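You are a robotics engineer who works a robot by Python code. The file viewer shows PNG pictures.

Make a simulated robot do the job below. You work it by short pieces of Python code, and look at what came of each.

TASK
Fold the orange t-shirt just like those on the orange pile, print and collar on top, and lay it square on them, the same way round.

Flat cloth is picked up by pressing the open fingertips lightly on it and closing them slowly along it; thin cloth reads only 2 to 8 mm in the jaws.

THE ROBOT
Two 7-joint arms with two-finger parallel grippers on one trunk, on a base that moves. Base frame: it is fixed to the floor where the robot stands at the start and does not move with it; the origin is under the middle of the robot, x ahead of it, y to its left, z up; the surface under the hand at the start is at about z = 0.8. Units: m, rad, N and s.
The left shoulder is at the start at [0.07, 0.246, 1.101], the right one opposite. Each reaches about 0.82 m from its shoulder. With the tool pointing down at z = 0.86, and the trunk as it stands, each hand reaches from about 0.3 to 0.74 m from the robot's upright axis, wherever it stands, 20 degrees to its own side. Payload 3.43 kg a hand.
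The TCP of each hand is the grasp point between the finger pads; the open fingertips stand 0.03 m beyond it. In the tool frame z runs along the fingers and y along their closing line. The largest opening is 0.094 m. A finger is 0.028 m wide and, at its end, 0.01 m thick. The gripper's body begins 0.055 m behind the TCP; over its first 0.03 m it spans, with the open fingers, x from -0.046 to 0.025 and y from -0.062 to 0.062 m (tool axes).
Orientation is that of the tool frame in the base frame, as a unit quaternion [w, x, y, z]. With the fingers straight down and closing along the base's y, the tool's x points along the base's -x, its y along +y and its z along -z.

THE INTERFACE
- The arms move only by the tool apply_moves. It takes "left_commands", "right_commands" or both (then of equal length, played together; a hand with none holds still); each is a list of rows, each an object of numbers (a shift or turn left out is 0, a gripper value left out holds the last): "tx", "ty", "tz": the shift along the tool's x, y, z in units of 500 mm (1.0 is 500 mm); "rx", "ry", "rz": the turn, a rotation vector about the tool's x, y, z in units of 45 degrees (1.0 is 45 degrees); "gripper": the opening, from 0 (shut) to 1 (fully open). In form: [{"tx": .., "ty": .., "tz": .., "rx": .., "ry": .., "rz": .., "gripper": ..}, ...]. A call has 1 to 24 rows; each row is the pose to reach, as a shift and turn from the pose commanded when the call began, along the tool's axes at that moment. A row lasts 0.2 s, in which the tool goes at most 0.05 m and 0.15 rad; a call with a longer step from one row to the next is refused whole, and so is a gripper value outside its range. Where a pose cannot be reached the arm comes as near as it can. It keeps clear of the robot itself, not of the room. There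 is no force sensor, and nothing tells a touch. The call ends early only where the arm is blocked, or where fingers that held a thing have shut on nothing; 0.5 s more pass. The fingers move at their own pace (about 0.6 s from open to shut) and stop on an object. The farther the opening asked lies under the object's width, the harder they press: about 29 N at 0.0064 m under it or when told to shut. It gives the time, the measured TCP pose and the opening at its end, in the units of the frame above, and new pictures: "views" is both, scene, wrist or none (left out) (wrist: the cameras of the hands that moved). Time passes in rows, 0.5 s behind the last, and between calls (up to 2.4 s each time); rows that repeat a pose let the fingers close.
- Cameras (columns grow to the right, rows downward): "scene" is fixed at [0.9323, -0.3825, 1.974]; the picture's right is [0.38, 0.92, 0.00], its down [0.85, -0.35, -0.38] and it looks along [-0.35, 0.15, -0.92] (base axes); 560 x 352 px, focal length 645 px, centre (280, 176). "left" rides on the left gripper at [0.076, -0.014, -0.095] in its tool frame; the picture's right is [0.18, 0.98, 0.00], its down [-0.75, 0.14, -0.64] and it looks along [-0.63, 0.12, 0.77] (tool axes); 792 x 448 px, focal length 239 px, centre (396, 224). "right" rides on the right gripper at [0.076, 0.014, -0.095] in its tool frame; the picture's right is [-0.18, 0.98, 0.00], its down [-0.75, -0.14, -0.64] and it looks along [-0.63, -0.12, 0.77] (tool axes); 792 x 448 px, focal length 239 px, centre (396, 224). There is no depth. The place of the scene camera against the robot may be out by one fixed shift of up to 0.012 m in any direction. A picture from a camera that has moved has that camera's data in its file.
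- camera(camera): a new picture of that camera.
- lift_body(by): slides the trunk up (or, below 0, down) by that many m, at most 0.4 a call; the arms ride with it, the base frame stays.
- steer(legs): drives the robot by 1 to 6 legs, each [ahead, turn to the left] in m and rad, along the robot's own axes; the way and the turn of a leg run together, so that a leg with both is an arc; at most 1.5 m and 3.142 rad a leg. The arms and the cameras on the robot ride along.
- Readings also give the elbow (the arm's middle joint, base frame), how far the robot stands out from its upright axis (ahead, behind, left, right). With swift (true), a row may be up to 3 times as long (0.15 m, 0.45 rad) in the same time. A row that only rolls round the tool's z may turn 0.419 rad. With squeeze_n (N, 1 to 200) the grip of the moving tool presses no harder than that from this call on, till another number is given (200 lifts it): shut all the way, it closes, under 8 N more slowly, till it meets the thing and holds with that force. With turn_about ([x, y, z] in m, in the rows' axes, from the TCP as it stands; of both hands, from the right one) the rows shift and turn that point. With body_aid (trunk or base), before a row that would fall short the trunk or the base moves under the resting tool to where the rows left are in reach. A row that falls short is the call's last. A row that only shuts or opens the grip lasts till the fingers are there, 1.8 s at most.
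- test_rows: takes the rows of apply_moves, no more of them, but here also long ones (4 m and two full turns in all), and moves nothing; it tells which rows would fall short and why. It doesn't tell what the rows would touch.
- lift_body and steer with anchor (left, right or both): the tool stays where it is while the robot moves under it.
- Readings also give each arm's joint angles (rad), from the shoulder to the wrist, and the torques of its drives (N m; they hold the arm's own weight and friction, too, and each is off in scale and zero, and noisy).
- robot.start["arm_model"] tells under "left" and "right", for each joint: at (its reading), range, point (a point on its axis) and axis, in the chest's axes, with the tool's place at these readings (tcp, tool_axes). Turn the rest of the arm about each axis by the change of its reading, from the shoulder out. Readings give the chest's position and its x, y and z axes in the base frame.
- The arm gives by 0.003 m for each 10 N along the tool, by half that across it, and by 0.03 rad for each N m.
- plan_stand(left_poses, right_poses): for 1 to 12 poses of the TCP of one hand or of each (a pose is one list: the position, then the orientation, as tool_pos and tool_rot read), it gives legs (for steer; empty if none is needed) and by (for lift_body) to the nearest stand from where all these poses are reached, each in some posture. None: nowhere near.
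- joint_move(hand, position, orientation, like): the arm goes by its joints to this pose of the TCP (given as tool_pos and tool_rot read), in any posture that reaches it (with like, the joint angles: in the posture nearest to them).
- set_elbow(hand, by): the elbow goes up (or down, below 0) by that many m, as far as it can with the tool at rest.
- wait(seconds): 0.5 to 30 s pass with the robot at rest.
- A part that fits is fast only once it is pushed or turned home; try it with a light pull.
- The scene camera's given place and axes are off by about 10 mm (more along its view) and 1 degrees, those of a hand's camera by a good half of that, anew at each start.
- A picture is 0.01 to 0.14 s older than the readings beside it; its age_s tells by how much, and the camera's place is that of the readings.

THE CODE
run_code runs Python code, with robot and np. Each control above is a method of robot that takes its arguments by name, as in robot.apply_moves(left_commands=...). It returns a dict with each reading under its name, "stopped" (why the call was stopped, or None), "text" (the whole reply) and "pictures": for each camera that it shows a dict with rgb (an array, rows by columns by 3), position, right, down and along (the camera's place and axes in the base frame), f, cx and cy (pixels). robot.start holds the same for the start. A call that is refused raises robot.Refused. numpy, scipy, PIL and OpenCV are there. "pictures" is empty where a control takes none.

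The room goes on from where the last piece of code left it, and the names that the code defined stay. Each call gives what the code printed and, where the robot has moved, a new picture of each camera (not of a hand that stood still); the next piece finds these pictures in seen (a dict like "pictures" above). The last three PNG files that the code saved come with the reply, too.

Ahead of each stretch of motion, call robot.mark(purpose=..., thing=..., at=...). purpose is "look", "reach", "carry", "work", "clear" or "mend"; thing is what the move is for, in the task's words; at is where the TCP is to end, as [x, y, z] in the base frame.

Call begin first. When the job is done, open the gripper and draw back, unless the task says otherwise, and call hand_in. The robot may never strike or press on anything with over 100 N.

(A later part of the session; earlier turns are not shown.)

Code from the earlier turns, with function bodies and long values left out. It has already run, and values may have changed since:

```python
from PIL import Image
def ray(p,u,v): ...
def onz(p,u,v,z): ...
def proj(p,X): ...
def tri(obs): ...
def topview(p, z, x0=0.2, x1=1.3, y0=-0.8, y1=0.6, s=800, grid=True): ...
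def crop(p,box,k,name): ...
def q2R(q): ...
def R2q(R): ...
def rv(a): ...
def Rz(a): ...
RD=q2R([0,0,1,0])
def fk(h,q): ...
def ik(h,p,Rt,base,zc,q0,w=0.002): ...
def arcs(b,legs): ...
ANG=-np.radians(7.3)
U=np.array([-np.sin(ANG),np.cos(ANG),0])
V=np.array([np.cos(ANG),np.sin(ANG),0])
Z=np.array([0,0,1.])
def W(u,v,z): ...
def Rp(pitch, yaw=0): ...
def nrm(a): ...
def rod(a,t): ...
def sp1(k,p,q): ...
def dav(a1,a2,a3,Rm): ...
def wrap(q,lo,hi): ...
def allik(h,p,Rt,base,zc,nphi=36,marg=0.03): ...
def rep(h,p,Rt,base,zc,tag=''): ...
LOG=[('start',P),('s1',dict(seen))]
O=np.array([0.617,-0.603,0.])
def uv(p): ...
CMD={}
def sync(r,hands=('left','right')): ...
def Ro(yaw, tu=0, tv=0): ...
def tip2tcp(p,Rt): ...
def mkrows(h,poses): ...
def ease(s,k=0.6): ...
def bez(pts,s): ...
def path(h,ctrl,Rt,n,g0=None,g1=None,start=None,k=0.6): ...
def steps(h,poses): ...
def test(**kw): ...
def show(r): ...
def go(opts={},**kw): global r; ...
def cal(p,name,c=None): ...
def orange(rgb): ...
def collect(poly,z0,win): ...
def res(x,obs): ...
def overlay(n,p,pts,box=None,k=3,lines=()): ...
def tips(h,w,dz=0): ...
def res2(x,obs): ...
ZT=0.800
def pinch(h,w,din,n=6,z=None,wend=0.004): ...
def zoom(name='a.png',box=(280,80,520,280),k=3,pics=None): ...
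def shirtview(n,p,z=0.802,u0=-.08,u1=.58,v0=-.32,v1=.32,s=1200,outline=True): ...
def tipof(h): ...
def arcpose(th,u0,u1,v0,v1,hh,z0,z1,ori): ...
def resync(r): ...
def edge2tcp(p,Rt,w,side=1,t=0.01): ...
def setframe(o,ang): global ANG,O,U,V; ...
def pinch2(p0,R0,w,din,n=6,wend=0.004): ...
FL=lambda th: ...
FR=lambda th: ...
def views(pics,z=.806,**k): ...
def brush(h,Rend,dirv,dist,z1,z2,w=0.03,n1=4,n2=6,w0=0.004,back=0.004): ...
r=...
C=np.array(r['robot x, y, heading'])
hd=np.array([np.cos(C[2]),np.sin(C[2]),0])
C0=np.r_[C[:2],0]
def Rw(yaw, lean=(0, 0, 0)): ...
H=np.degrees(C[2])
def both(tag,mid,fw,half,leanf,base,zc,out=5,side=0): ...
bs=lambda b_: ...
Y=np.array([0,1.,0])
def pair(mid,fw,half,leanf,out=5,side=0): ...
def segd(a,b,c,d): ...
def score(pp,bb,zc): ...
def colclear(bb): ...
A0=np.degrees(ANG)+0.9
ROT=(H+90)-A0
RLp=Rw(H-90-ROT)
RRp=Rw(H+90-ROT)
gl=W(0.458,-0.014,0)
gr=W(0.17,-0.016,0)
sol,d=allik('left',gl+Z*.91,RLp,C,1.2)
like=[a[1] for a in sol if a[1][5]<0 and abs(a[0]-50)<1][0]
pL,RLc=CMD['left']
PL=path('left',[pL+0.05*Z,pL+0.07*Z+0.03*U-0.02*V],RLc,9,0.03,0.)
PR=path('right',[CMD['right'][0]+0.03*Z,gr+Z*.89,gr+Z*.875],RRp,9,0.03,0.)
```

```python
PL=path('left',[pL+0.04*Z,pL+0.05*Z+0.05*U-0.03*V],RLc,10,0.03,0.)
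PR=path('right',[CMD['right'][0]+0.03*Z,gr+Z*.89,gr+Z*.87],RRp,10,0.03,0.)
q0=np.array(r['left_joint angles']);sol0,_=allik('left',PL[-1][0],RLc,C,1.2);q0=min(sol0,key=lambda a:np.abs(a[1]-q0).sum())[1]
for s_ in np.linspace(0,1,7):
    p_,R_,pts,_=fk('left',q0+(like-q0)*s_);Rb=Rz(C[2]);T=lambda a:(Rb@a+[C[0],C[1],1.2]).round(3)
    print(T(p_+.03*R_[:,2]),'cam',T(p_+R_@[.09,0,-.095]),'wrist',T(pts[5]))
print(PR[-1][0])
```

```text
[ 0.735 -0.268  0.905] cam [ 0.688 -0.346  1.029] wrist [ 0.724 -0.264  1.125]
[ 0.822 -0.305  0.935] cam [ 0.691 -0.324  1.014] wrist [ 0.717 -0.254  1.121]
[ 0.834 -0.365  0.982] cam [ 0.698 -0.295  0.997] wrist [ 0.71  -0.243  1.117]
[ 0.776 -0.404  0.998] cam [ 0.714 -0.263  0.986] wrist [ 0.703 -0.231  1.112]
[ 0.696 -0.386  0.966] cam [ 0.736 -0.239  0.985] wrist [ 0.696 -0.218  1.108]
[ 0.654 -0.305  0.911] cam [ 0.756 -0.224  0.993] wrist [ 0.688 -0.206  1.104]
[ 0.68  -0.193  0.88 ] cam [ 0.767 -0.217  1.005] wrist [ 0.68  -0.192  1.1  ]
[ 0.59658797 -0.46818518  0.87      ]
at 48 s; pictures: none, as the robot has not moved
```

```python
robot.mark(purpose='reach',thing='orange t-shirt (fingertips on collar band and back, to turn it)',at=[float(a) for a in (gl+Z*.83).round(3)])
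r=robot.joint_move(hand='left',position=[float(a) for a in gl+Z*.92],orientation=R2q(RLp),like=[float(a) for a in like])
CMD['left']=(gl+Z*.92,RLp);show(r)
PL=path('left',[gl+Z*.86],RLp,10,0.03,0.)
PR=path('right',[CMD['right'][0]+0.02*Z,gr+Z*.89,gr+Z*.86],RRp,10,0.03,0.)
r=go({'views':'both'},left=PL,right=PR);pics=r['pictures'];LOG.append(('s14',pics))
ims=[]
for h in('left','right'):
    ims.append(overlay(h,pics[h],[],(300,80,500,240),4,[(t,(255,0,255)) for t in tips(h,0,.803-(r[h+'_tool_pos'][2]-.03))]))
Image.fromarray(np.hstack(ims)).save('a.png')
```

```text
t 52.0 stopped None base [0.1693, -0.189, -0.345] chest z 1.1998
left [0.68, -0.1924, 0.9202] err mm [-0.1  0.1  0.2] rad [-0.002 -0.002 -0.001] w 0.03 
   q [2.105, 0.51, 0.654, 1.84, -0.916, -1.037, -1.817] tau [15.03, -0.07, 5.16, -3.09, 0.0, -0.23, 0.07] elbow [0.587, 0.059, 1.313]
right [0.56, -0.6532, 0.8822] err mm [-1.1  0.4  0.5] rad [0.001 0.003 0.003] w 0.0302 
   q [2.203, 0.185, -0.098, 1.662, 0.415, -0.578, -1.403] tau [16.8, -2.07, 0.45, -4.16, 0.03, 0.16, 0.03] elbow [0.367, -0.579, 1.344]
t 55.2 stopped None base [0.1693, -0.189, -0.345] chest z 1.2006
left [0.68, -0.1925, 0.86] err mm [-0.1  0.   0. ] rad [ 0.002  0.002 -0.001] w 0.0 
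   q [1.96, 0.45, 0.625, 1.761, -1.023, -0.92, -1.817] tau [15.15, 0.52, 4.97, -2.74, -0.02, -0.18, -0.01] elbow [0.6, 0.038, 1.28]
right [0.5951, -0.4671, 0.8603] err mm [-1.5  1.1  0.3] rad [ 0.002 -0.002  0.001] w 0.0 
   q [2.166, -0.257, 0.147, 1.662, 0.187, -0.559, 0.323] tau [15.82, 3.56, -0.27, -4.18, -0.1, 0.08, -0.01] elbow [0.413, -0.453, 1.333]
at 55 s; pictures: scene, right, left, a.png
```

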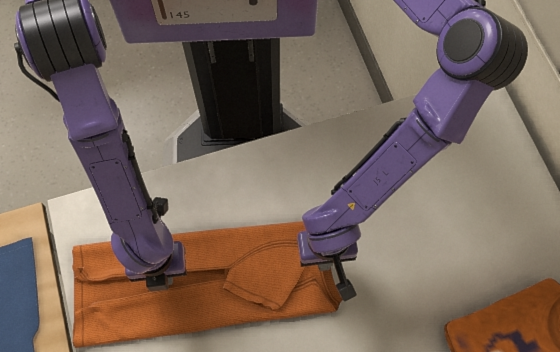

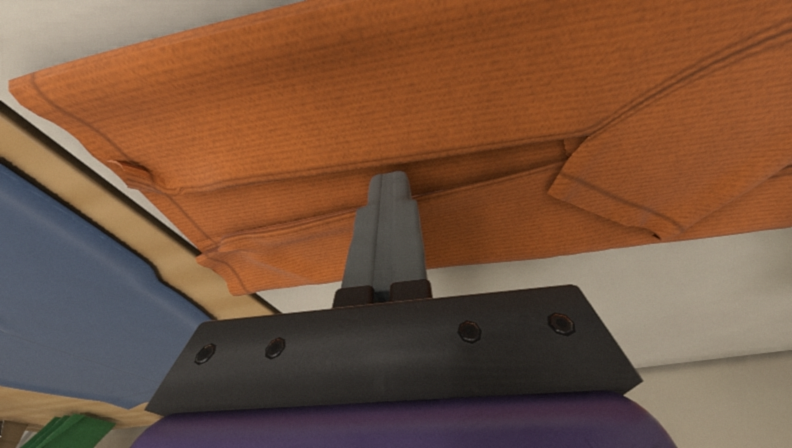

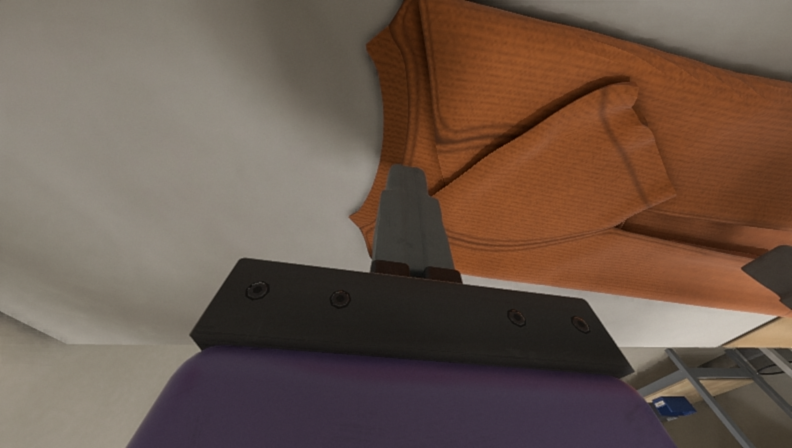

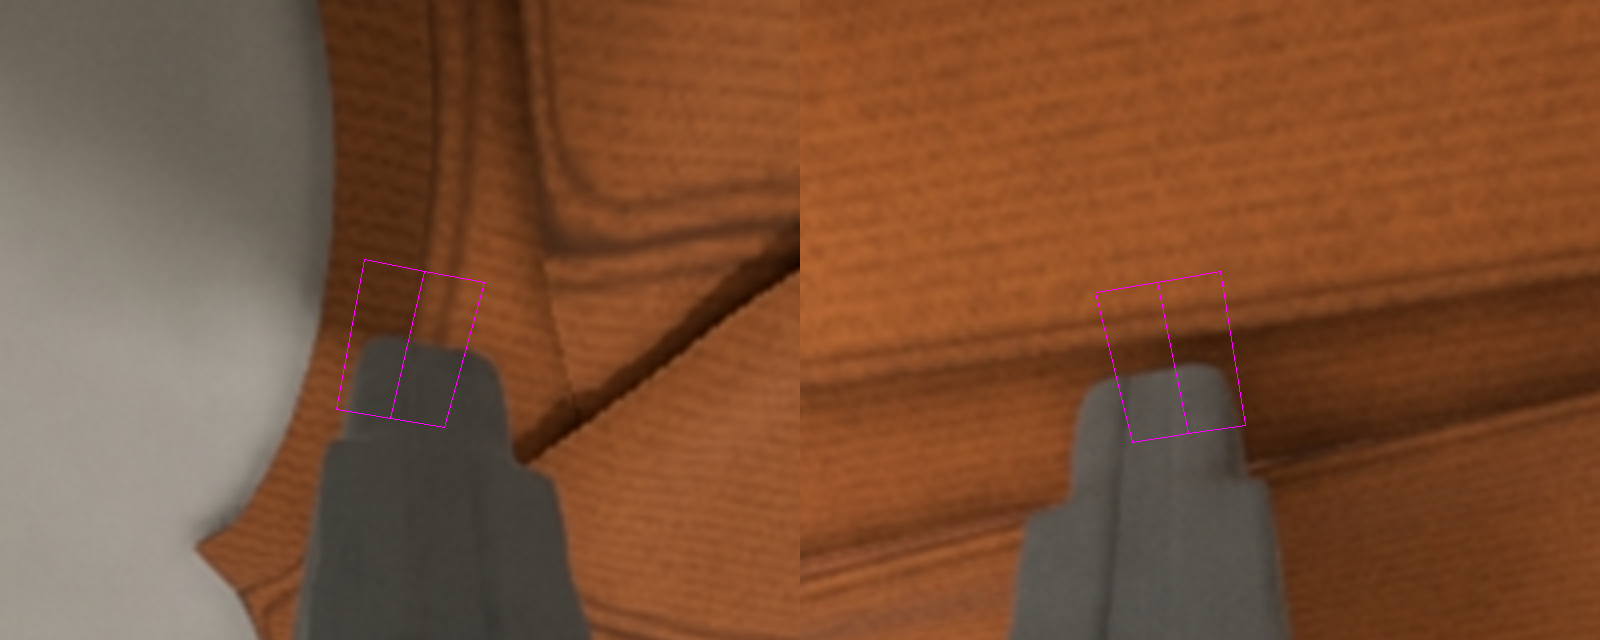

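```python
gr=gr+0.003*V
c0=W(0.245,-0.014,0);c1=C0+hd*(0.275+0.246)
def turnpose(g,R0,z,s):
    Q=Rz(np.radians(ROT)*s);c=c0+(c1-c0)*s+Y*0.012*np.sin(np.pi*s)
    return (c+Q@(g-c0)+Z*z,Q@R0,None)
ZL,ZR=0.8300,0.8312
ss=[0.02,0.06,0.12,0.19,0.25,0.30]
PL=path('left',[gl+Z*ZL],RLp,3,k=1)+[turnpose(gl,RLp,ZL,s_) for s_ in [0]+ss];PR=path('right',[gr+Z*ZR],RRp,3,k=1)+[turnpose(gr,RRp,ZR,s_) for s_ in [0]+ss]
s2=list(np.linspace(.3,1,11)[1:])
t=robot.test_rows(left_commands=mkrows('left',PL+[turnpose(gl,RLp,ZL,s_) for s_ in s2]),right_commands=mkrows('right',PR+[turnpose(gr,RRp,ZR,s_) for s_ in s2]));print(t['text'])
if 'every row is in reach' in t['text']:
    robot.mark(purpose='work',thing='orange t-shirt (turn it on the table for the cross fold)',at=[float(a) for a in turnpose(gl,RLp,ZL,1)[0].round(3)])
    r=go({'views':'both'},left=PL,right=PR);pics=r['pictures'];LOG.append(('s15',pics))
```

```text
every row is in reach
t 57.7 stopped None base [0.1693, -0.189, -0.345] chest z 1.2007
left [0.5976, -0.1674, 0.8314] err mm [0.2 0.  1.4] rad [ 0.     0.    -0.003] w 0.0 
   q [2.047, 0.34, 0.447, 2.035, -1.295, -0.642, -1.096] tau [12.35, 0.58, 3.25, -0.4, 0.25, -0.19, 0.07] elbow [0.593, 0.013, 1.304]
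right [0.6426, -0.4511, 0.8333] err mm [-2.2  0.4  2.1] rad [-0.004 -0.     0.001] w 0.0 
   q [1.979, -0.251, 0.185, 1.381, 0.04, -0.684, 0.07] tau [17.05, 1.85, 0.89, -4.0, -0.1, 0.32, -0.01] elbow [0.432, -0.46, 1.285]
at 58 s; pictures: scene, right, left
```

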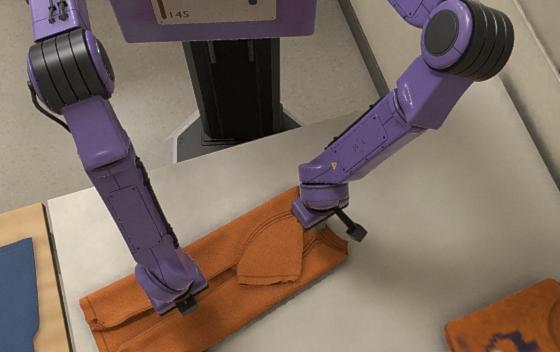

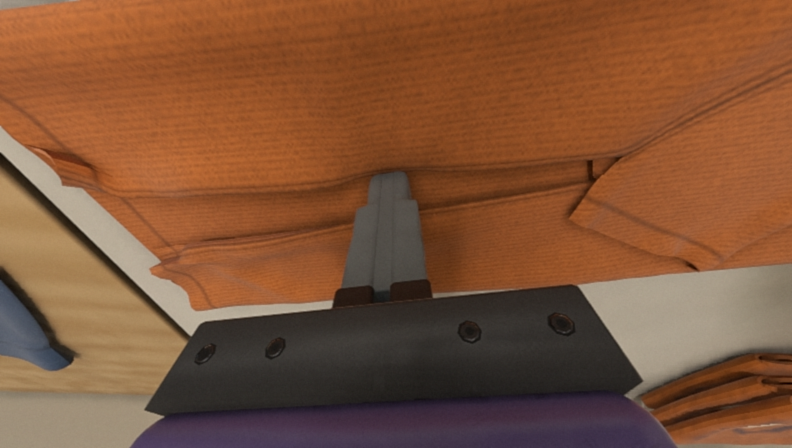

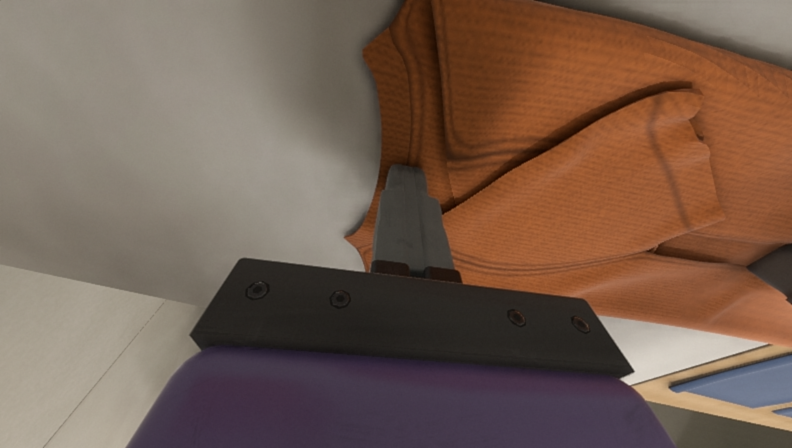

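```python
s2=[.3+.7*ease(i/12,.5) for i in range(1,13)]
PL=[turnpose(gl,RLp,ZL,s_) for s_ in s2];PR=[turnpose(gr,RRp,ZR,s_) for s_ in s2]
for Pq in(PL,PR):
    p_,R_,_=Pq[-1];Pq+=[(p_,R_,None),(p_+.012*Z,R_,None),(p_+.04*Z,R_,0.02),(p_+.06*Z,R_,0.045)]
r=go({'views':'both'},left=PL,right=PR);pics=r['pictures'];LOG.append(('s16',pics))
Q=Rz(np.radians(ROT));o=c1+Q@(W(0,-0.010,0)-c0);setframe(o,np.radians(H+90));print(O,U,V)
views(pics,v0=-.18,v1=.18)
```

```text
t 61.4 stopped None base [0.1693, -0.189, -0.345] chest z 1.2008
left [0.4604, -0.2899, 0.8898] err mm [ 0.1  0.1 -0.2] rad [ 0.003 -0.    -0.   ] w 0.0454 
   q [2.18, -0.079, 0.787, 2.108, -1.075, -0.716, 0.38] tau [11.3, 4.22, 3.97, -1.87, 0.13, -0.25, 0.04] elbow [0.539, -0.104, 1.348]
right [0.7284, -0.3894, 0.8919] err mm [-1.7  1.3  0.7] rad [-0.002  0.003  0.004] w 0.0454 
   q [1.827, -0.264, 0.428, 0.894, -0.11, -1.157, -0.651] tau [18.86, 2.82, 2.38, -6.11, 0.04, 0.0, 0.03] elbow [0.442, -0.453, 1.245]
[ 0.89024562 -0.44792738  0.        ] [-0.94107545  0.33819668  0.        ] [0.33819668 0.94107545 0.        ]
at 61 s; pictures: scene, right, left, b.png, c.png
```

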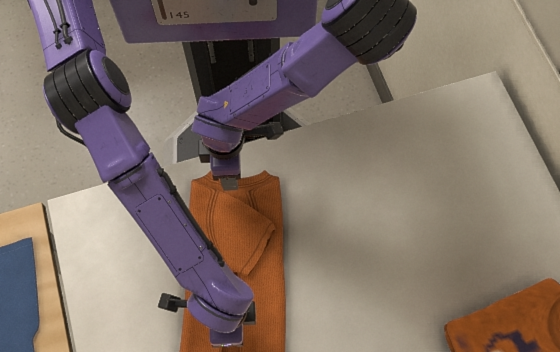

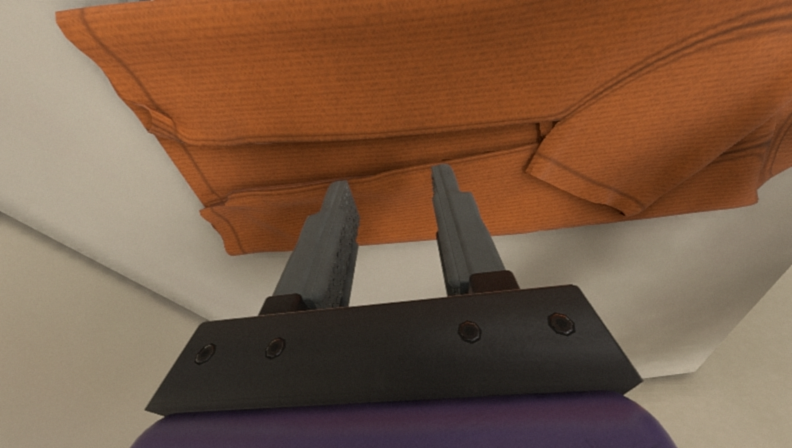

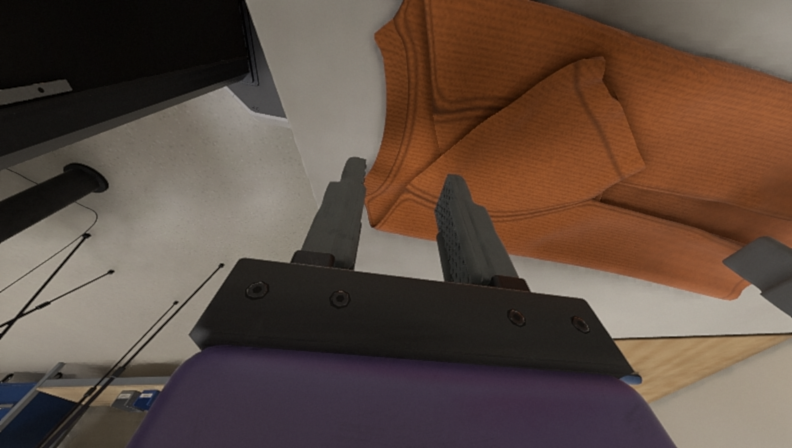

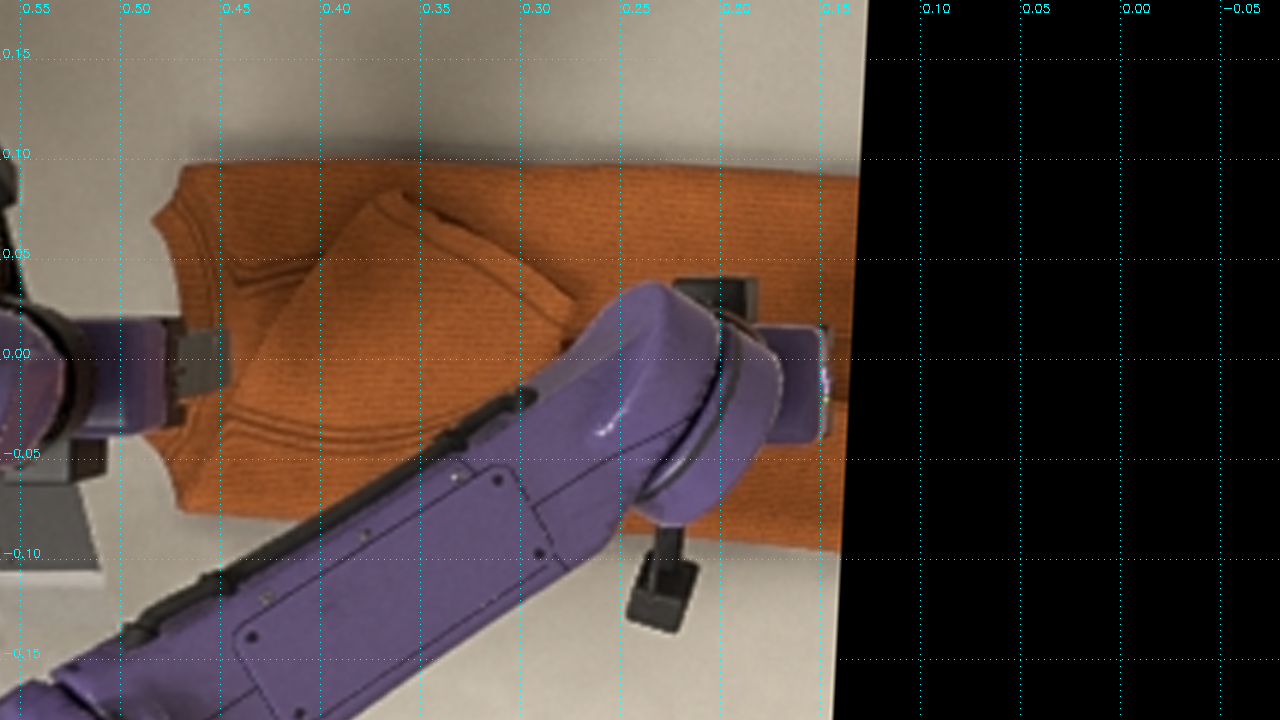

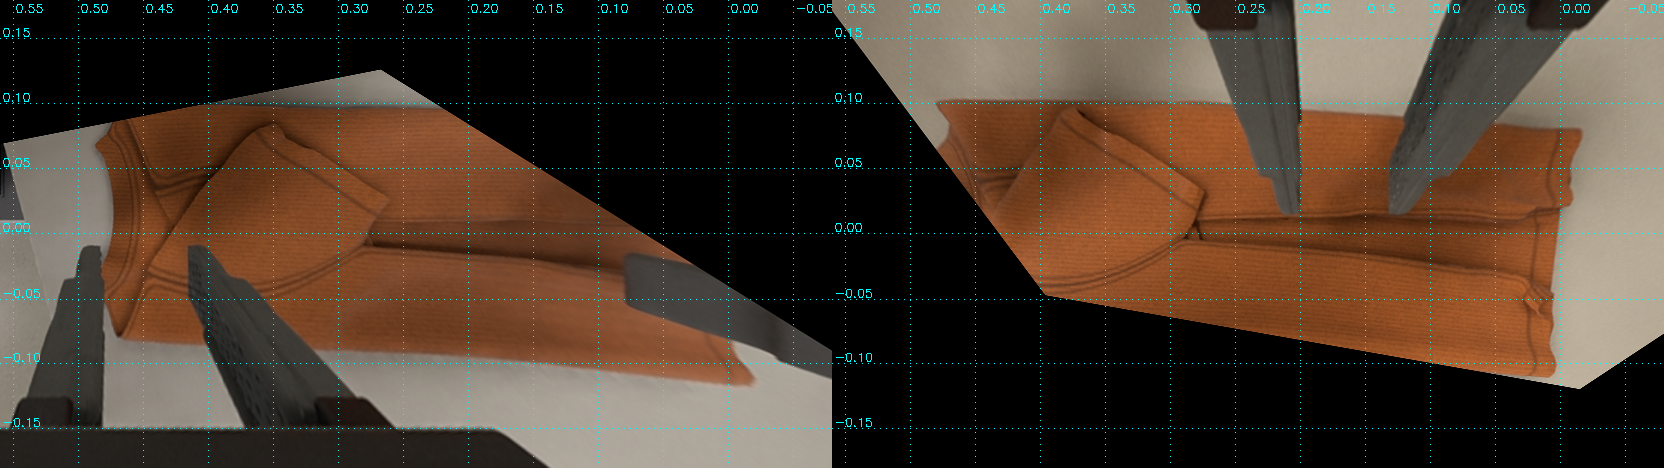

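```python
WH=0.036
fwH=Rz(np.radians(-3))@hd
midH=W(-0.002+0.008+WH/2,-0.014,ZT+0.04)
pp=pair(midH,fwH,0.07,0,out=3)
robot.mark(purpose='reach',thing='hem corners of the orange t-shirt',at=[float(a) for a in (pp['left'][0]-0.035*Z).round(3)])
r=robot.steer(legs=[[0.14,0]]);resync(r);show(r)
PL=path('left',[CMD['left'][0]+0.05*V+0.1*hd,pp['left'][0]+0.02*Z,pp['left'][0]],pp['left'][1],10,0.0454,WH)
PR=path('right',[pp['right'][0]],pp['right'][1],6,0.0454,WH);PR+=[PR[-1]]*4
for h,p in(('left',PL),('right',PR)): print(steps(h,p))
t=robot.test_rows(left_commands=mkrows('left',PL),right_commands=mkrows('right',PR));print(t['text'])
if 'every row is in reach' in t['text']:
    r=go({'views':'both'},left=PL,right=PR);pics=r['pictures'];LOG.append(('s17',pics))
    ims=[overlay(h,pics[h],[],(300,60,500,220),4,[(t,(255,0,255)) for t in tips(h,WH,.806-(r[h+'_tool_pos'][2]-.03))]) for h in('left','right')]
    Image.fromarray(np.hstack(ims)).save('a.png');views(pics,v0=-.18,v1=.18)
```

```text
t 63.4 stopped None base [0.3008, -0.2351, -0.345] chest z 1.2009
left [0.5903, -0.3378, 0.8901] err mm [-0.6  0.4  0.4] rad [0. 0. 0.] w 0.0454 
   q [2.178, -0.079, 0.787, 2.108, -1.073, -0.717, 0.379] tau [11.44, 3.52, 3.56, -2.16, -0.05, -0.17, 0.08] elbow [0.67, -0.152, 1.348]
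right [0.8582, -0.4379, 0.8923] err mm [-0.6  0.4  0.4] rad [0. 0. 0.] w 0.0454 
   q [1.824, -0.264, 0.428, 0.888, -0.108, -1.161, -0.651] tau [19.55, 2.28, 2.22, -5.71, -0.09, 0.17, 0.03] elbow [0.572, -0.501, 1.244]
(np.float64(0.05), 0.01)
(np.float64(0.018), 0.016)
every row is in reach
Traceback (most recent call last):
  File "code45", line 13, in <module>
    r=go({'views':'both'},left=PL,right=PR);pics=r['pictures'];LOG.append(('s17',pics))
  File "code10", line 47, in go
    r=robot.apply_moves(**{h+'_commands':mkrows(h,p) for h,p in kw.items()},**opts)
Refused: row 5 steps farther than a row can; nothing moved
at 63 s; pictures: scene, right, left
```

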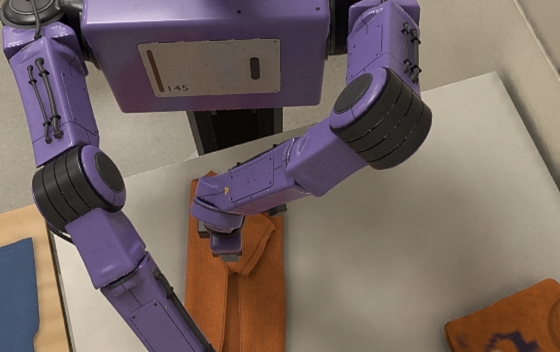

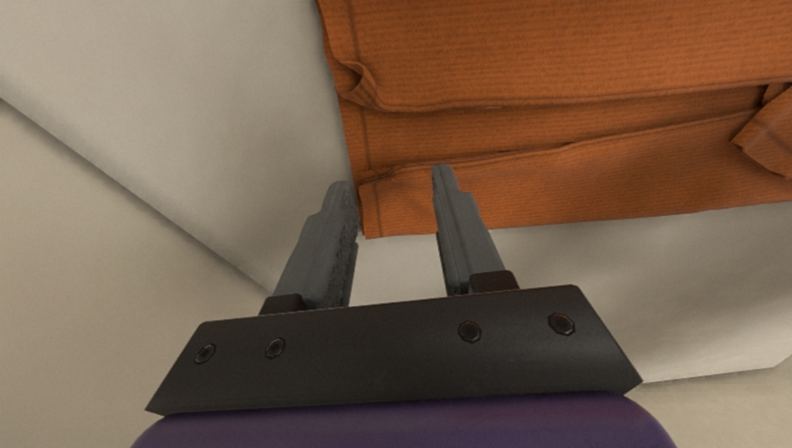

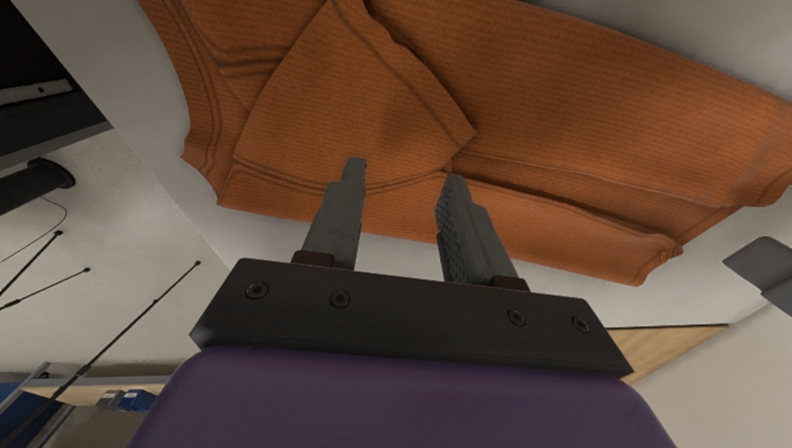

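```python
LOG.append(('s16b',dict(seen)))
PL=path('left',[CMD['left'][0]+0.05*V+0.1*hd,pp['left'][0]+0.02*Z,pp['left'][0]],pp['left'][1],12,0.0454,WH)
PR=path('right',[pp['right'][0]],pp['right'][1],7,0.0454,WH);PR+=[PR[-1]]*5
r=go({'views':'both'},left=PL,right=PR);pics=r['pictures'];LOG.append(('s17',pics))
ims=[overlay(h,pics[h],[],(300,60,500,220),4,[(t,(255,0,255)) for t in tips(h,WH,.806-(r[h+'_tool_pos'][2]-.03))]) for h in('left','right')]
Image.fromarray(np.hstack(ims)).save('a.png');views(pics,v0=-.18,v1=.18)
```

```text
t 66.1 stopped None base [0.3008, -0.2351, -0.345] chest z 1.2009
left [0.891, -0.3869, 0.8697] err mm [ 0.4  0.1 -0.3] rad [0.005 0.002 0.004] w 0.0364 
   q [1.655, 0.065, 0.855, 0.946, -0.649, -1.23, -0.59] tau [18.51, 1.02, 4.3, -4.03, -0.04, -0.12, 0.1] elbow [0.725, -0.129, 1.206]
right [0.8358, -0.519, 0.8699] err mm [ 0.6 -0.  -0.1] rad [-0.002 -0.002  0.001] w 0.0353 
   q [1.864, -0.066, 0.393, 1.082, -0.164, -0.972, -0.794] tau [19.31, 1.3, 2.73, -5.46, 0.0, 0.07, 0.03] elbow [0.562, -0.557, 1.258]
at 66 s; pictures: scene, right, left, a.png, b.png, c.png
```

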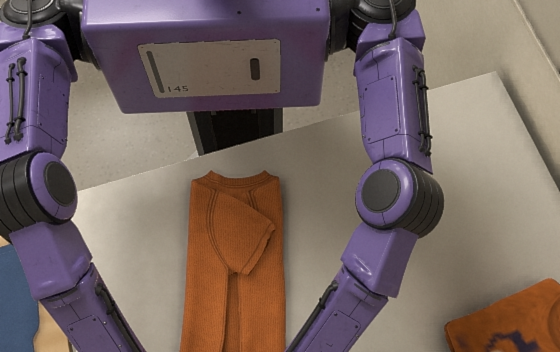

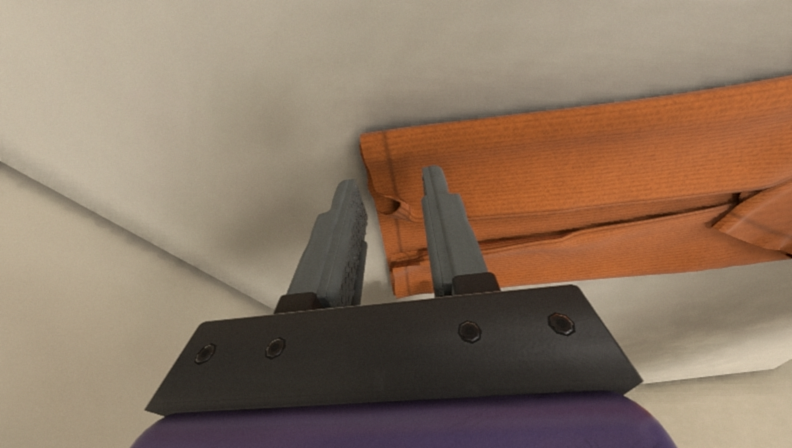

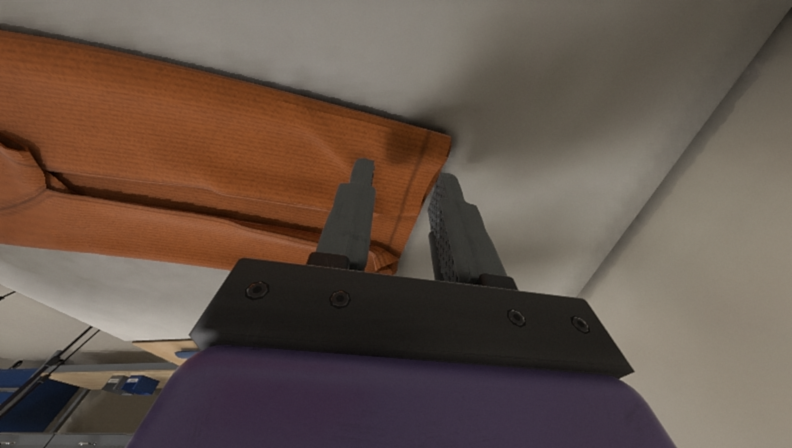

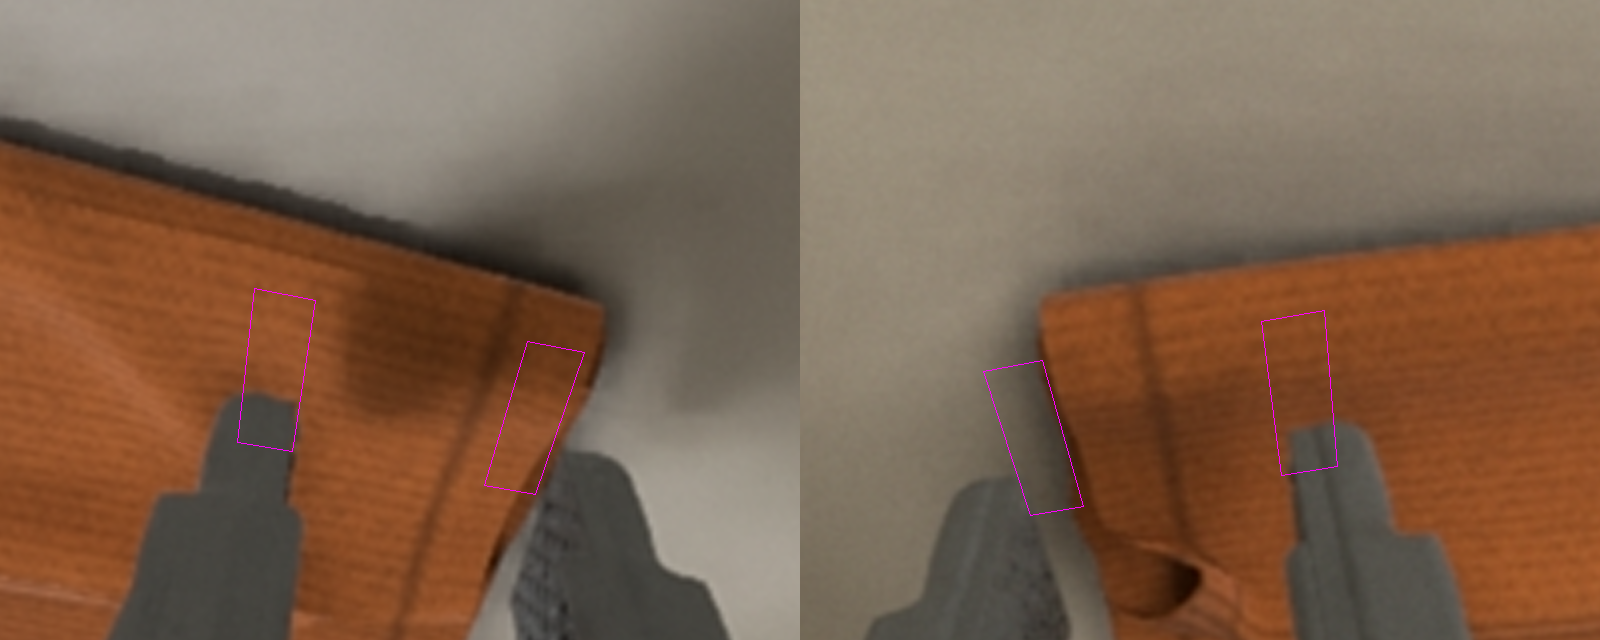

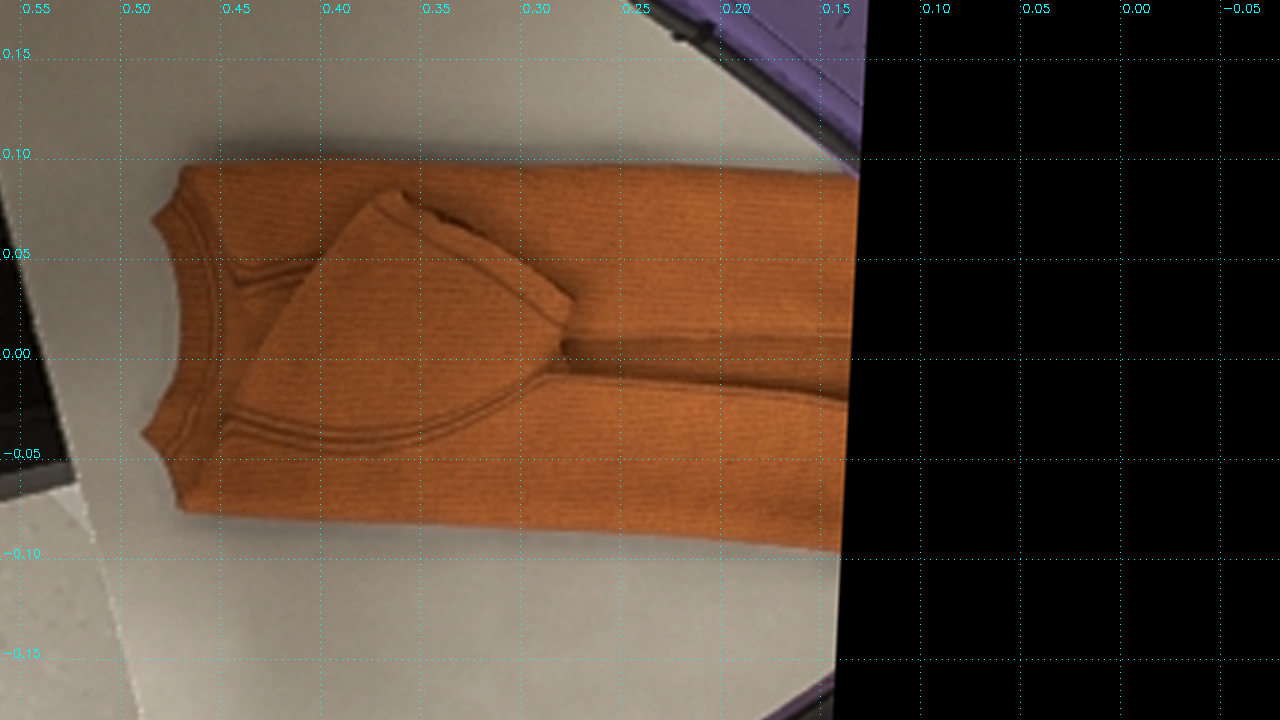

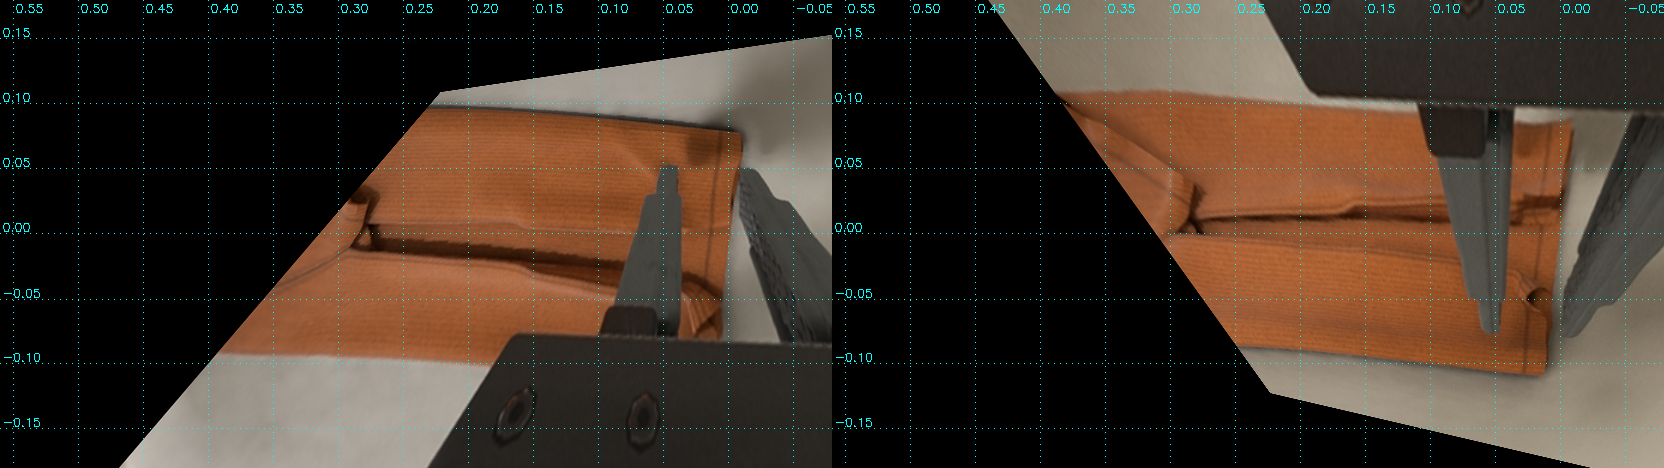

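```python
RL=Rz(np.radians(-3))@pp['left'][1];RR=Rz(np.radians(-3))@pp['right'][1]
pl=CMD['left'][0]-0.003*U;pr=CMD['right'][0]+0.008*U-0.002*V;pl[2]=pr[2]=0.8322
din=-(Rz(np.radians(-3))@fwH)
PL=path('left',[pl],RL,4,k=1);PR=path('right',[pr],RR,4,k=1)
r=go(left=PL,right=PR)
r=go({'views':'both'},left=pinch2(pl,RL,0.036,din,wend=0.007),right=pinch2(pr,RR,0.0353,din,wend=0.007));pics=r['pictures'];LOG.append(('s18',pics))
zoom(box=(300,60,500,260),k=4,pics=pics);views(pics,v0=-.18,v1=.18)
```

```text
t 67.5 stopped None base [0.3008, -0.2351, -0.345] chest z 1.201
left [0.8933, -0.3882, 0.8348] err mm [-0.1 -0.2  2.6] rad [-0.005 -0.004 -0.001] w 0.0353 
   q [1.548, 0.031, 0.874, 0.831, -0.691, -1.206, -0.693] tau [15.7, 1.49, 3.03, -3.13, -0.15, -0.11, 0.06] elbow [0.72, -0.138, 1.175]
right [0.8278, -0.5178, 0.8348] err mm [0.8 0.4 2.6] rad [-0.003 -0.002 -0.001] w 0.0353 
   q [1.792, -0.084, 0.361, 1.059, -0.176, -0.901, -0.768] tau [16.3, 1.16, 1.57, -3.33, -0.07, -0.08, 0.05] elbow [0.566, -0.554, 1.237]
t 74.4 stopped None base [0.3008, -0.2351, -0.345] chest z 1.2009
left [0.8799, -0.3818, 0.8345] err mm [-0.5 -0.1  2.3] rad [-0.001  0.001 -0.001] w 0.0028 
   q [1.592, 0.068, 0.848, 0.951, -0.712, -1.157, -0.653] tau [16.7, 0.93, 3.94, -3.61, -0.12, -0.12, 0.04] elbow [0.725, -0.128, 1.187]
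right [0.8146, -0.5122, 0.8347] err mm [ 0.3 -0.2  2.5] rad [-0.004 -0.004 -0.001] w 0.0031 
   q [1.836, -0.086, 0.351, 1.154, -0.194, -0.84, -0.757] tau [15.71, 1.27, 1.78, -3.14, -0.03, -0.04, 0.04] elbow [0.564, -0.554, 1.25]
at 74 s; pictures: scene, right, left, a.png, b.png, c.png
```

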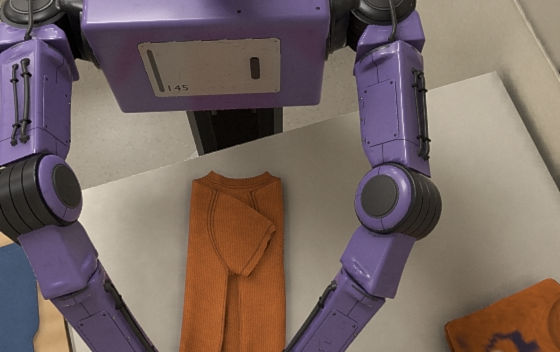

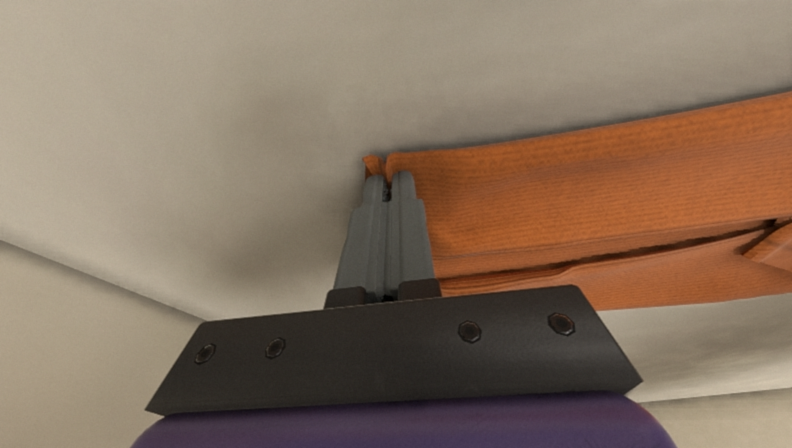

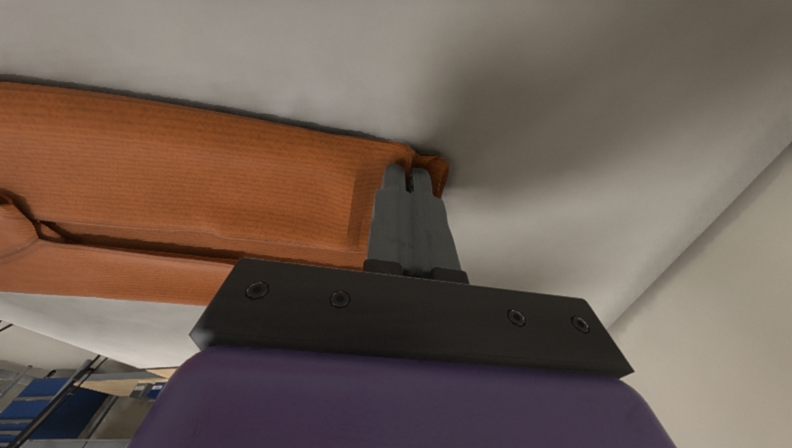

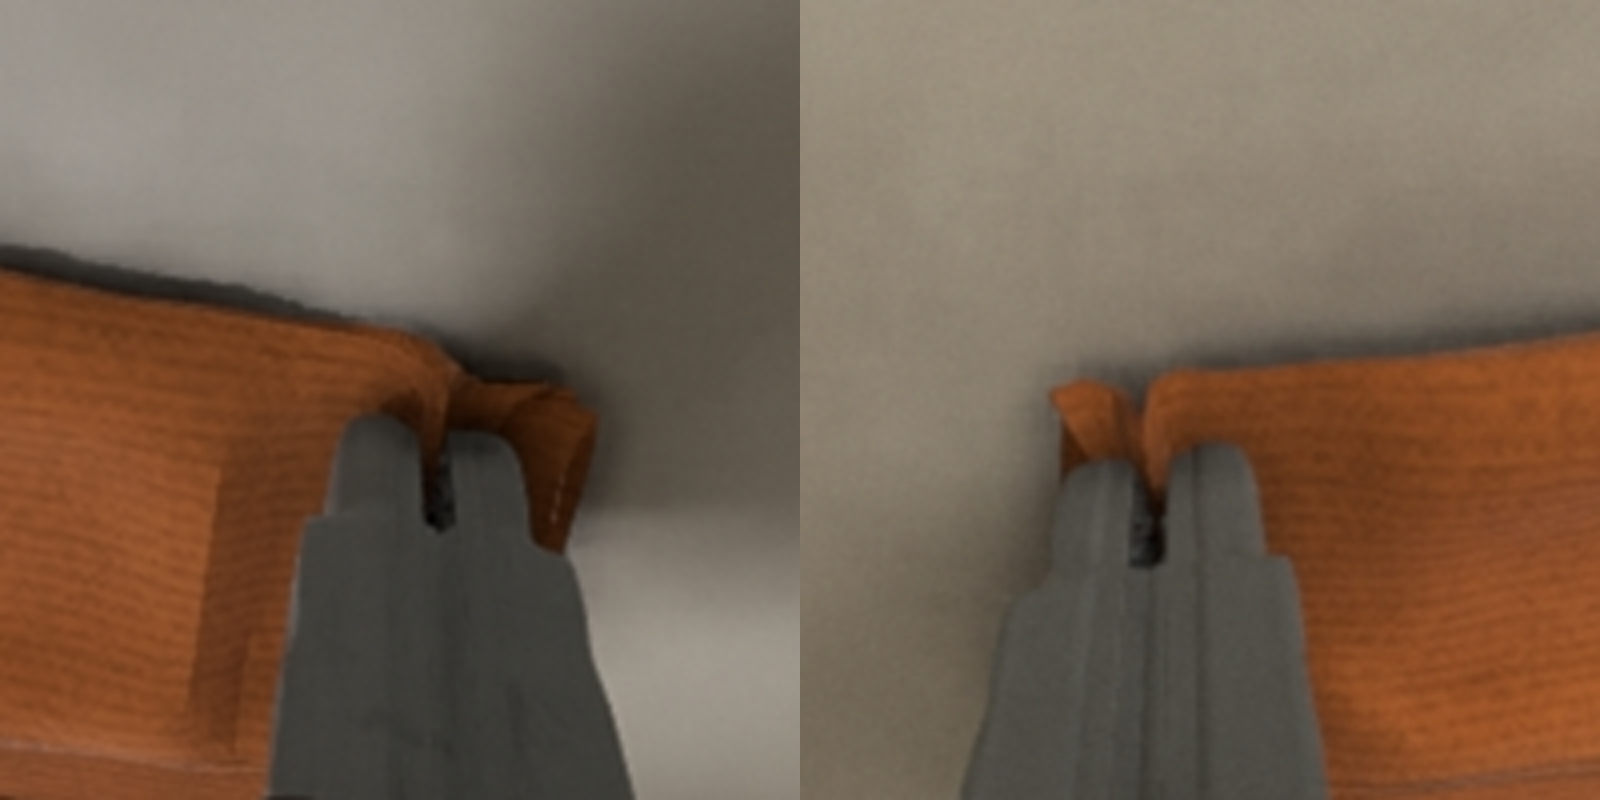

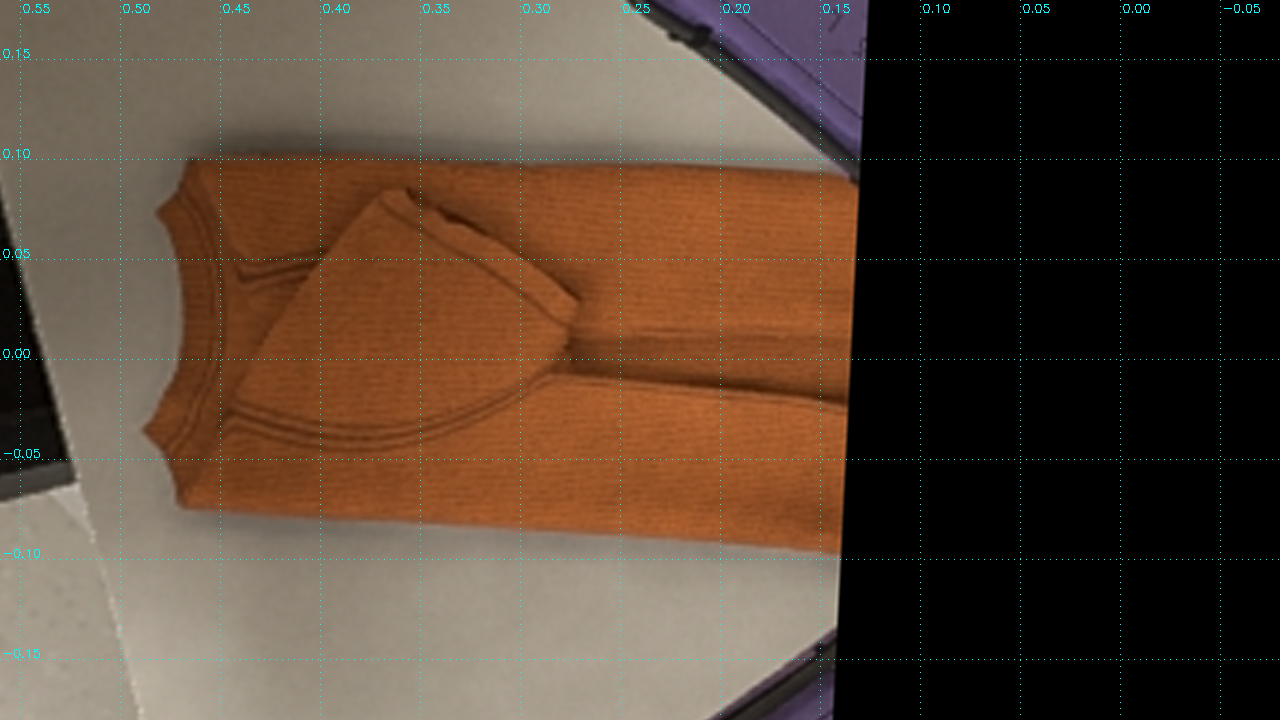

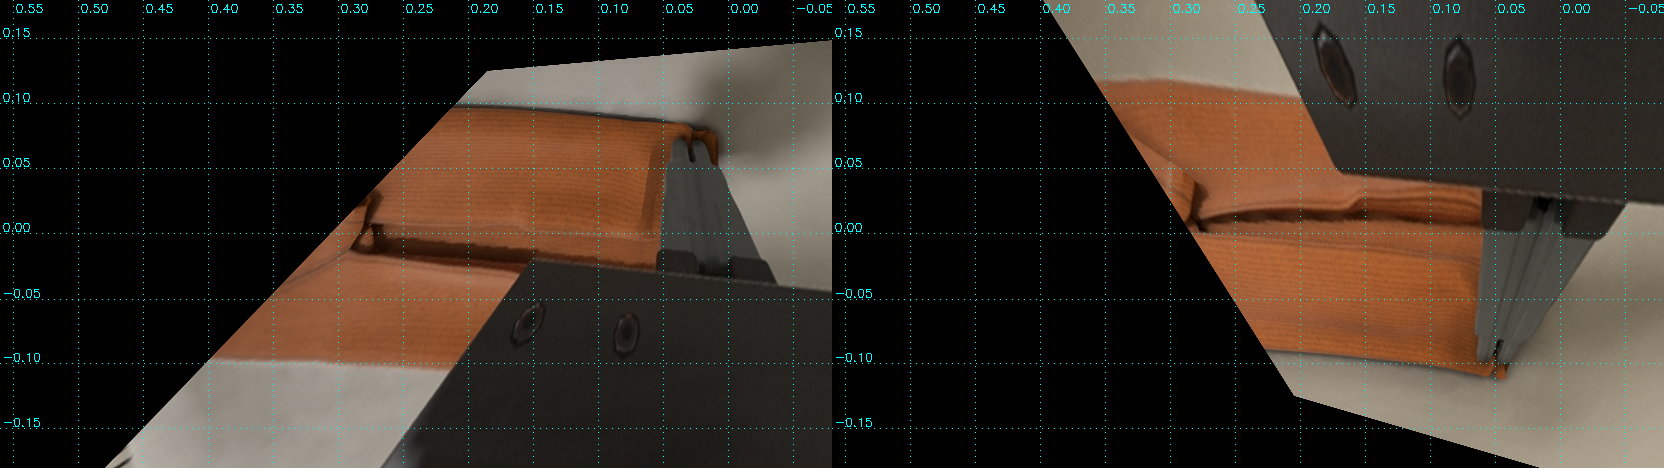

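```python
tl,tr=tipof('left'),tipof('right');m0=(tl+tr)/2;half=np.linalg.norm(tl-tr)/2;um,vm=uv(m0)
lv=nrm(tl-tr);fw0=np.array([lv[1],-lv[0],0]);y0=np.degrees(np.arctan2(fw0[1],fw0[0]));print(um,vm,half,y0,H,uv(tl),uv(tr))
RL0,RR0=CMD['left'][1],CMD['right'][1]
def carrypose(mid,dyaw,leanf):
    Q=Rz(np.radians(dyaw));fw=Q@fw0;T=rv(np.cross(-Z,fw)*np.radians(leanf))@Q
    return {h:(tip2tcp(mid+Q@lv*half*sg,T@R0),T@R0,0.) for h,sg,R0 in(('left',1,RL0),('right',-1,RR0))}
UE,VE,ZE=0.445,0.011,0.826;DY=(H+1.5)-y0
def halfarc(th):
    s=th/np.pi;uc=0.245
    if th<=np.pi/2: u=uc-(uc-um)*np.cos(th);z=m0[2]+0.175*np.sin(th)
    else: u=uc-(UE-uc)*np.cos(th);c=-np.cos(th);z=ZE+(m0[2]+0.175-ZE)*max(0,1-c**1.6)**(1/1.3)
    return carrypose(W(u,vm+(VE-vm)*(1-np.cos(th))/2,z),DY*(1-np.cos(th))/2,30*s**1.3)
ths=[0.75*ease(i/6) for i in range(1,7)]
PL=[halfarc(t)['left'] for t in ths];PR=[halfarc(t)['right'] for t in ths]
robot.mark(purpose='work',thing='hem of the orange t-shirt (fold up to the collar)',at=[float(a) for a in halfarc(np.pi)['left'][0].round(3)])
r=go({'views':'both'},left=PL,right=PR);pics=r['pictures'];LOG.append(('s19',pics))
zoom(box=(240,20,560,300),k=3,pics=pics)
```

```text
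0.04074652615115048 -0.013502629763690877 0.0714859430691145 -26.925008384252767 -19.7670439320134 [0.031839   0.05742618] [ 0.04965406 -0.08443144]
t 76.2 stopped None base [0.3008, -0.2351, -0.345] chest z 1.2
left [0.8263, -0.3583, 0.9512] err mm [-0.1  0.1 -0.2] rad [ 0.001 -0.002 -0.002] w 0.0025 
   q [2.021, 0.26, 0.815, 1.564, -0.794, -1.072, -0.37] tau [15.98, 2.06, 5.63, -4.44, 0.04, -0.27, 0.04] elbow [0.72, -0.066, 1.306]
right [0.7634, -0.4901, 0.9516] err mm [ 0.4 -0.1  0.2] rad [-0.    -0.002  0.004] w 0.0031 
   q [2.318, -0.054, 0.389, 1.67, -0.222, -0.714, -0.688] tau [15.84, 3.74, 2.31, -5.21, 0.01, 0.04, 0.0] elbow [0.51, -0.5421, 1.376]
at 76 s; pictures: scene, right, left, a.png
```

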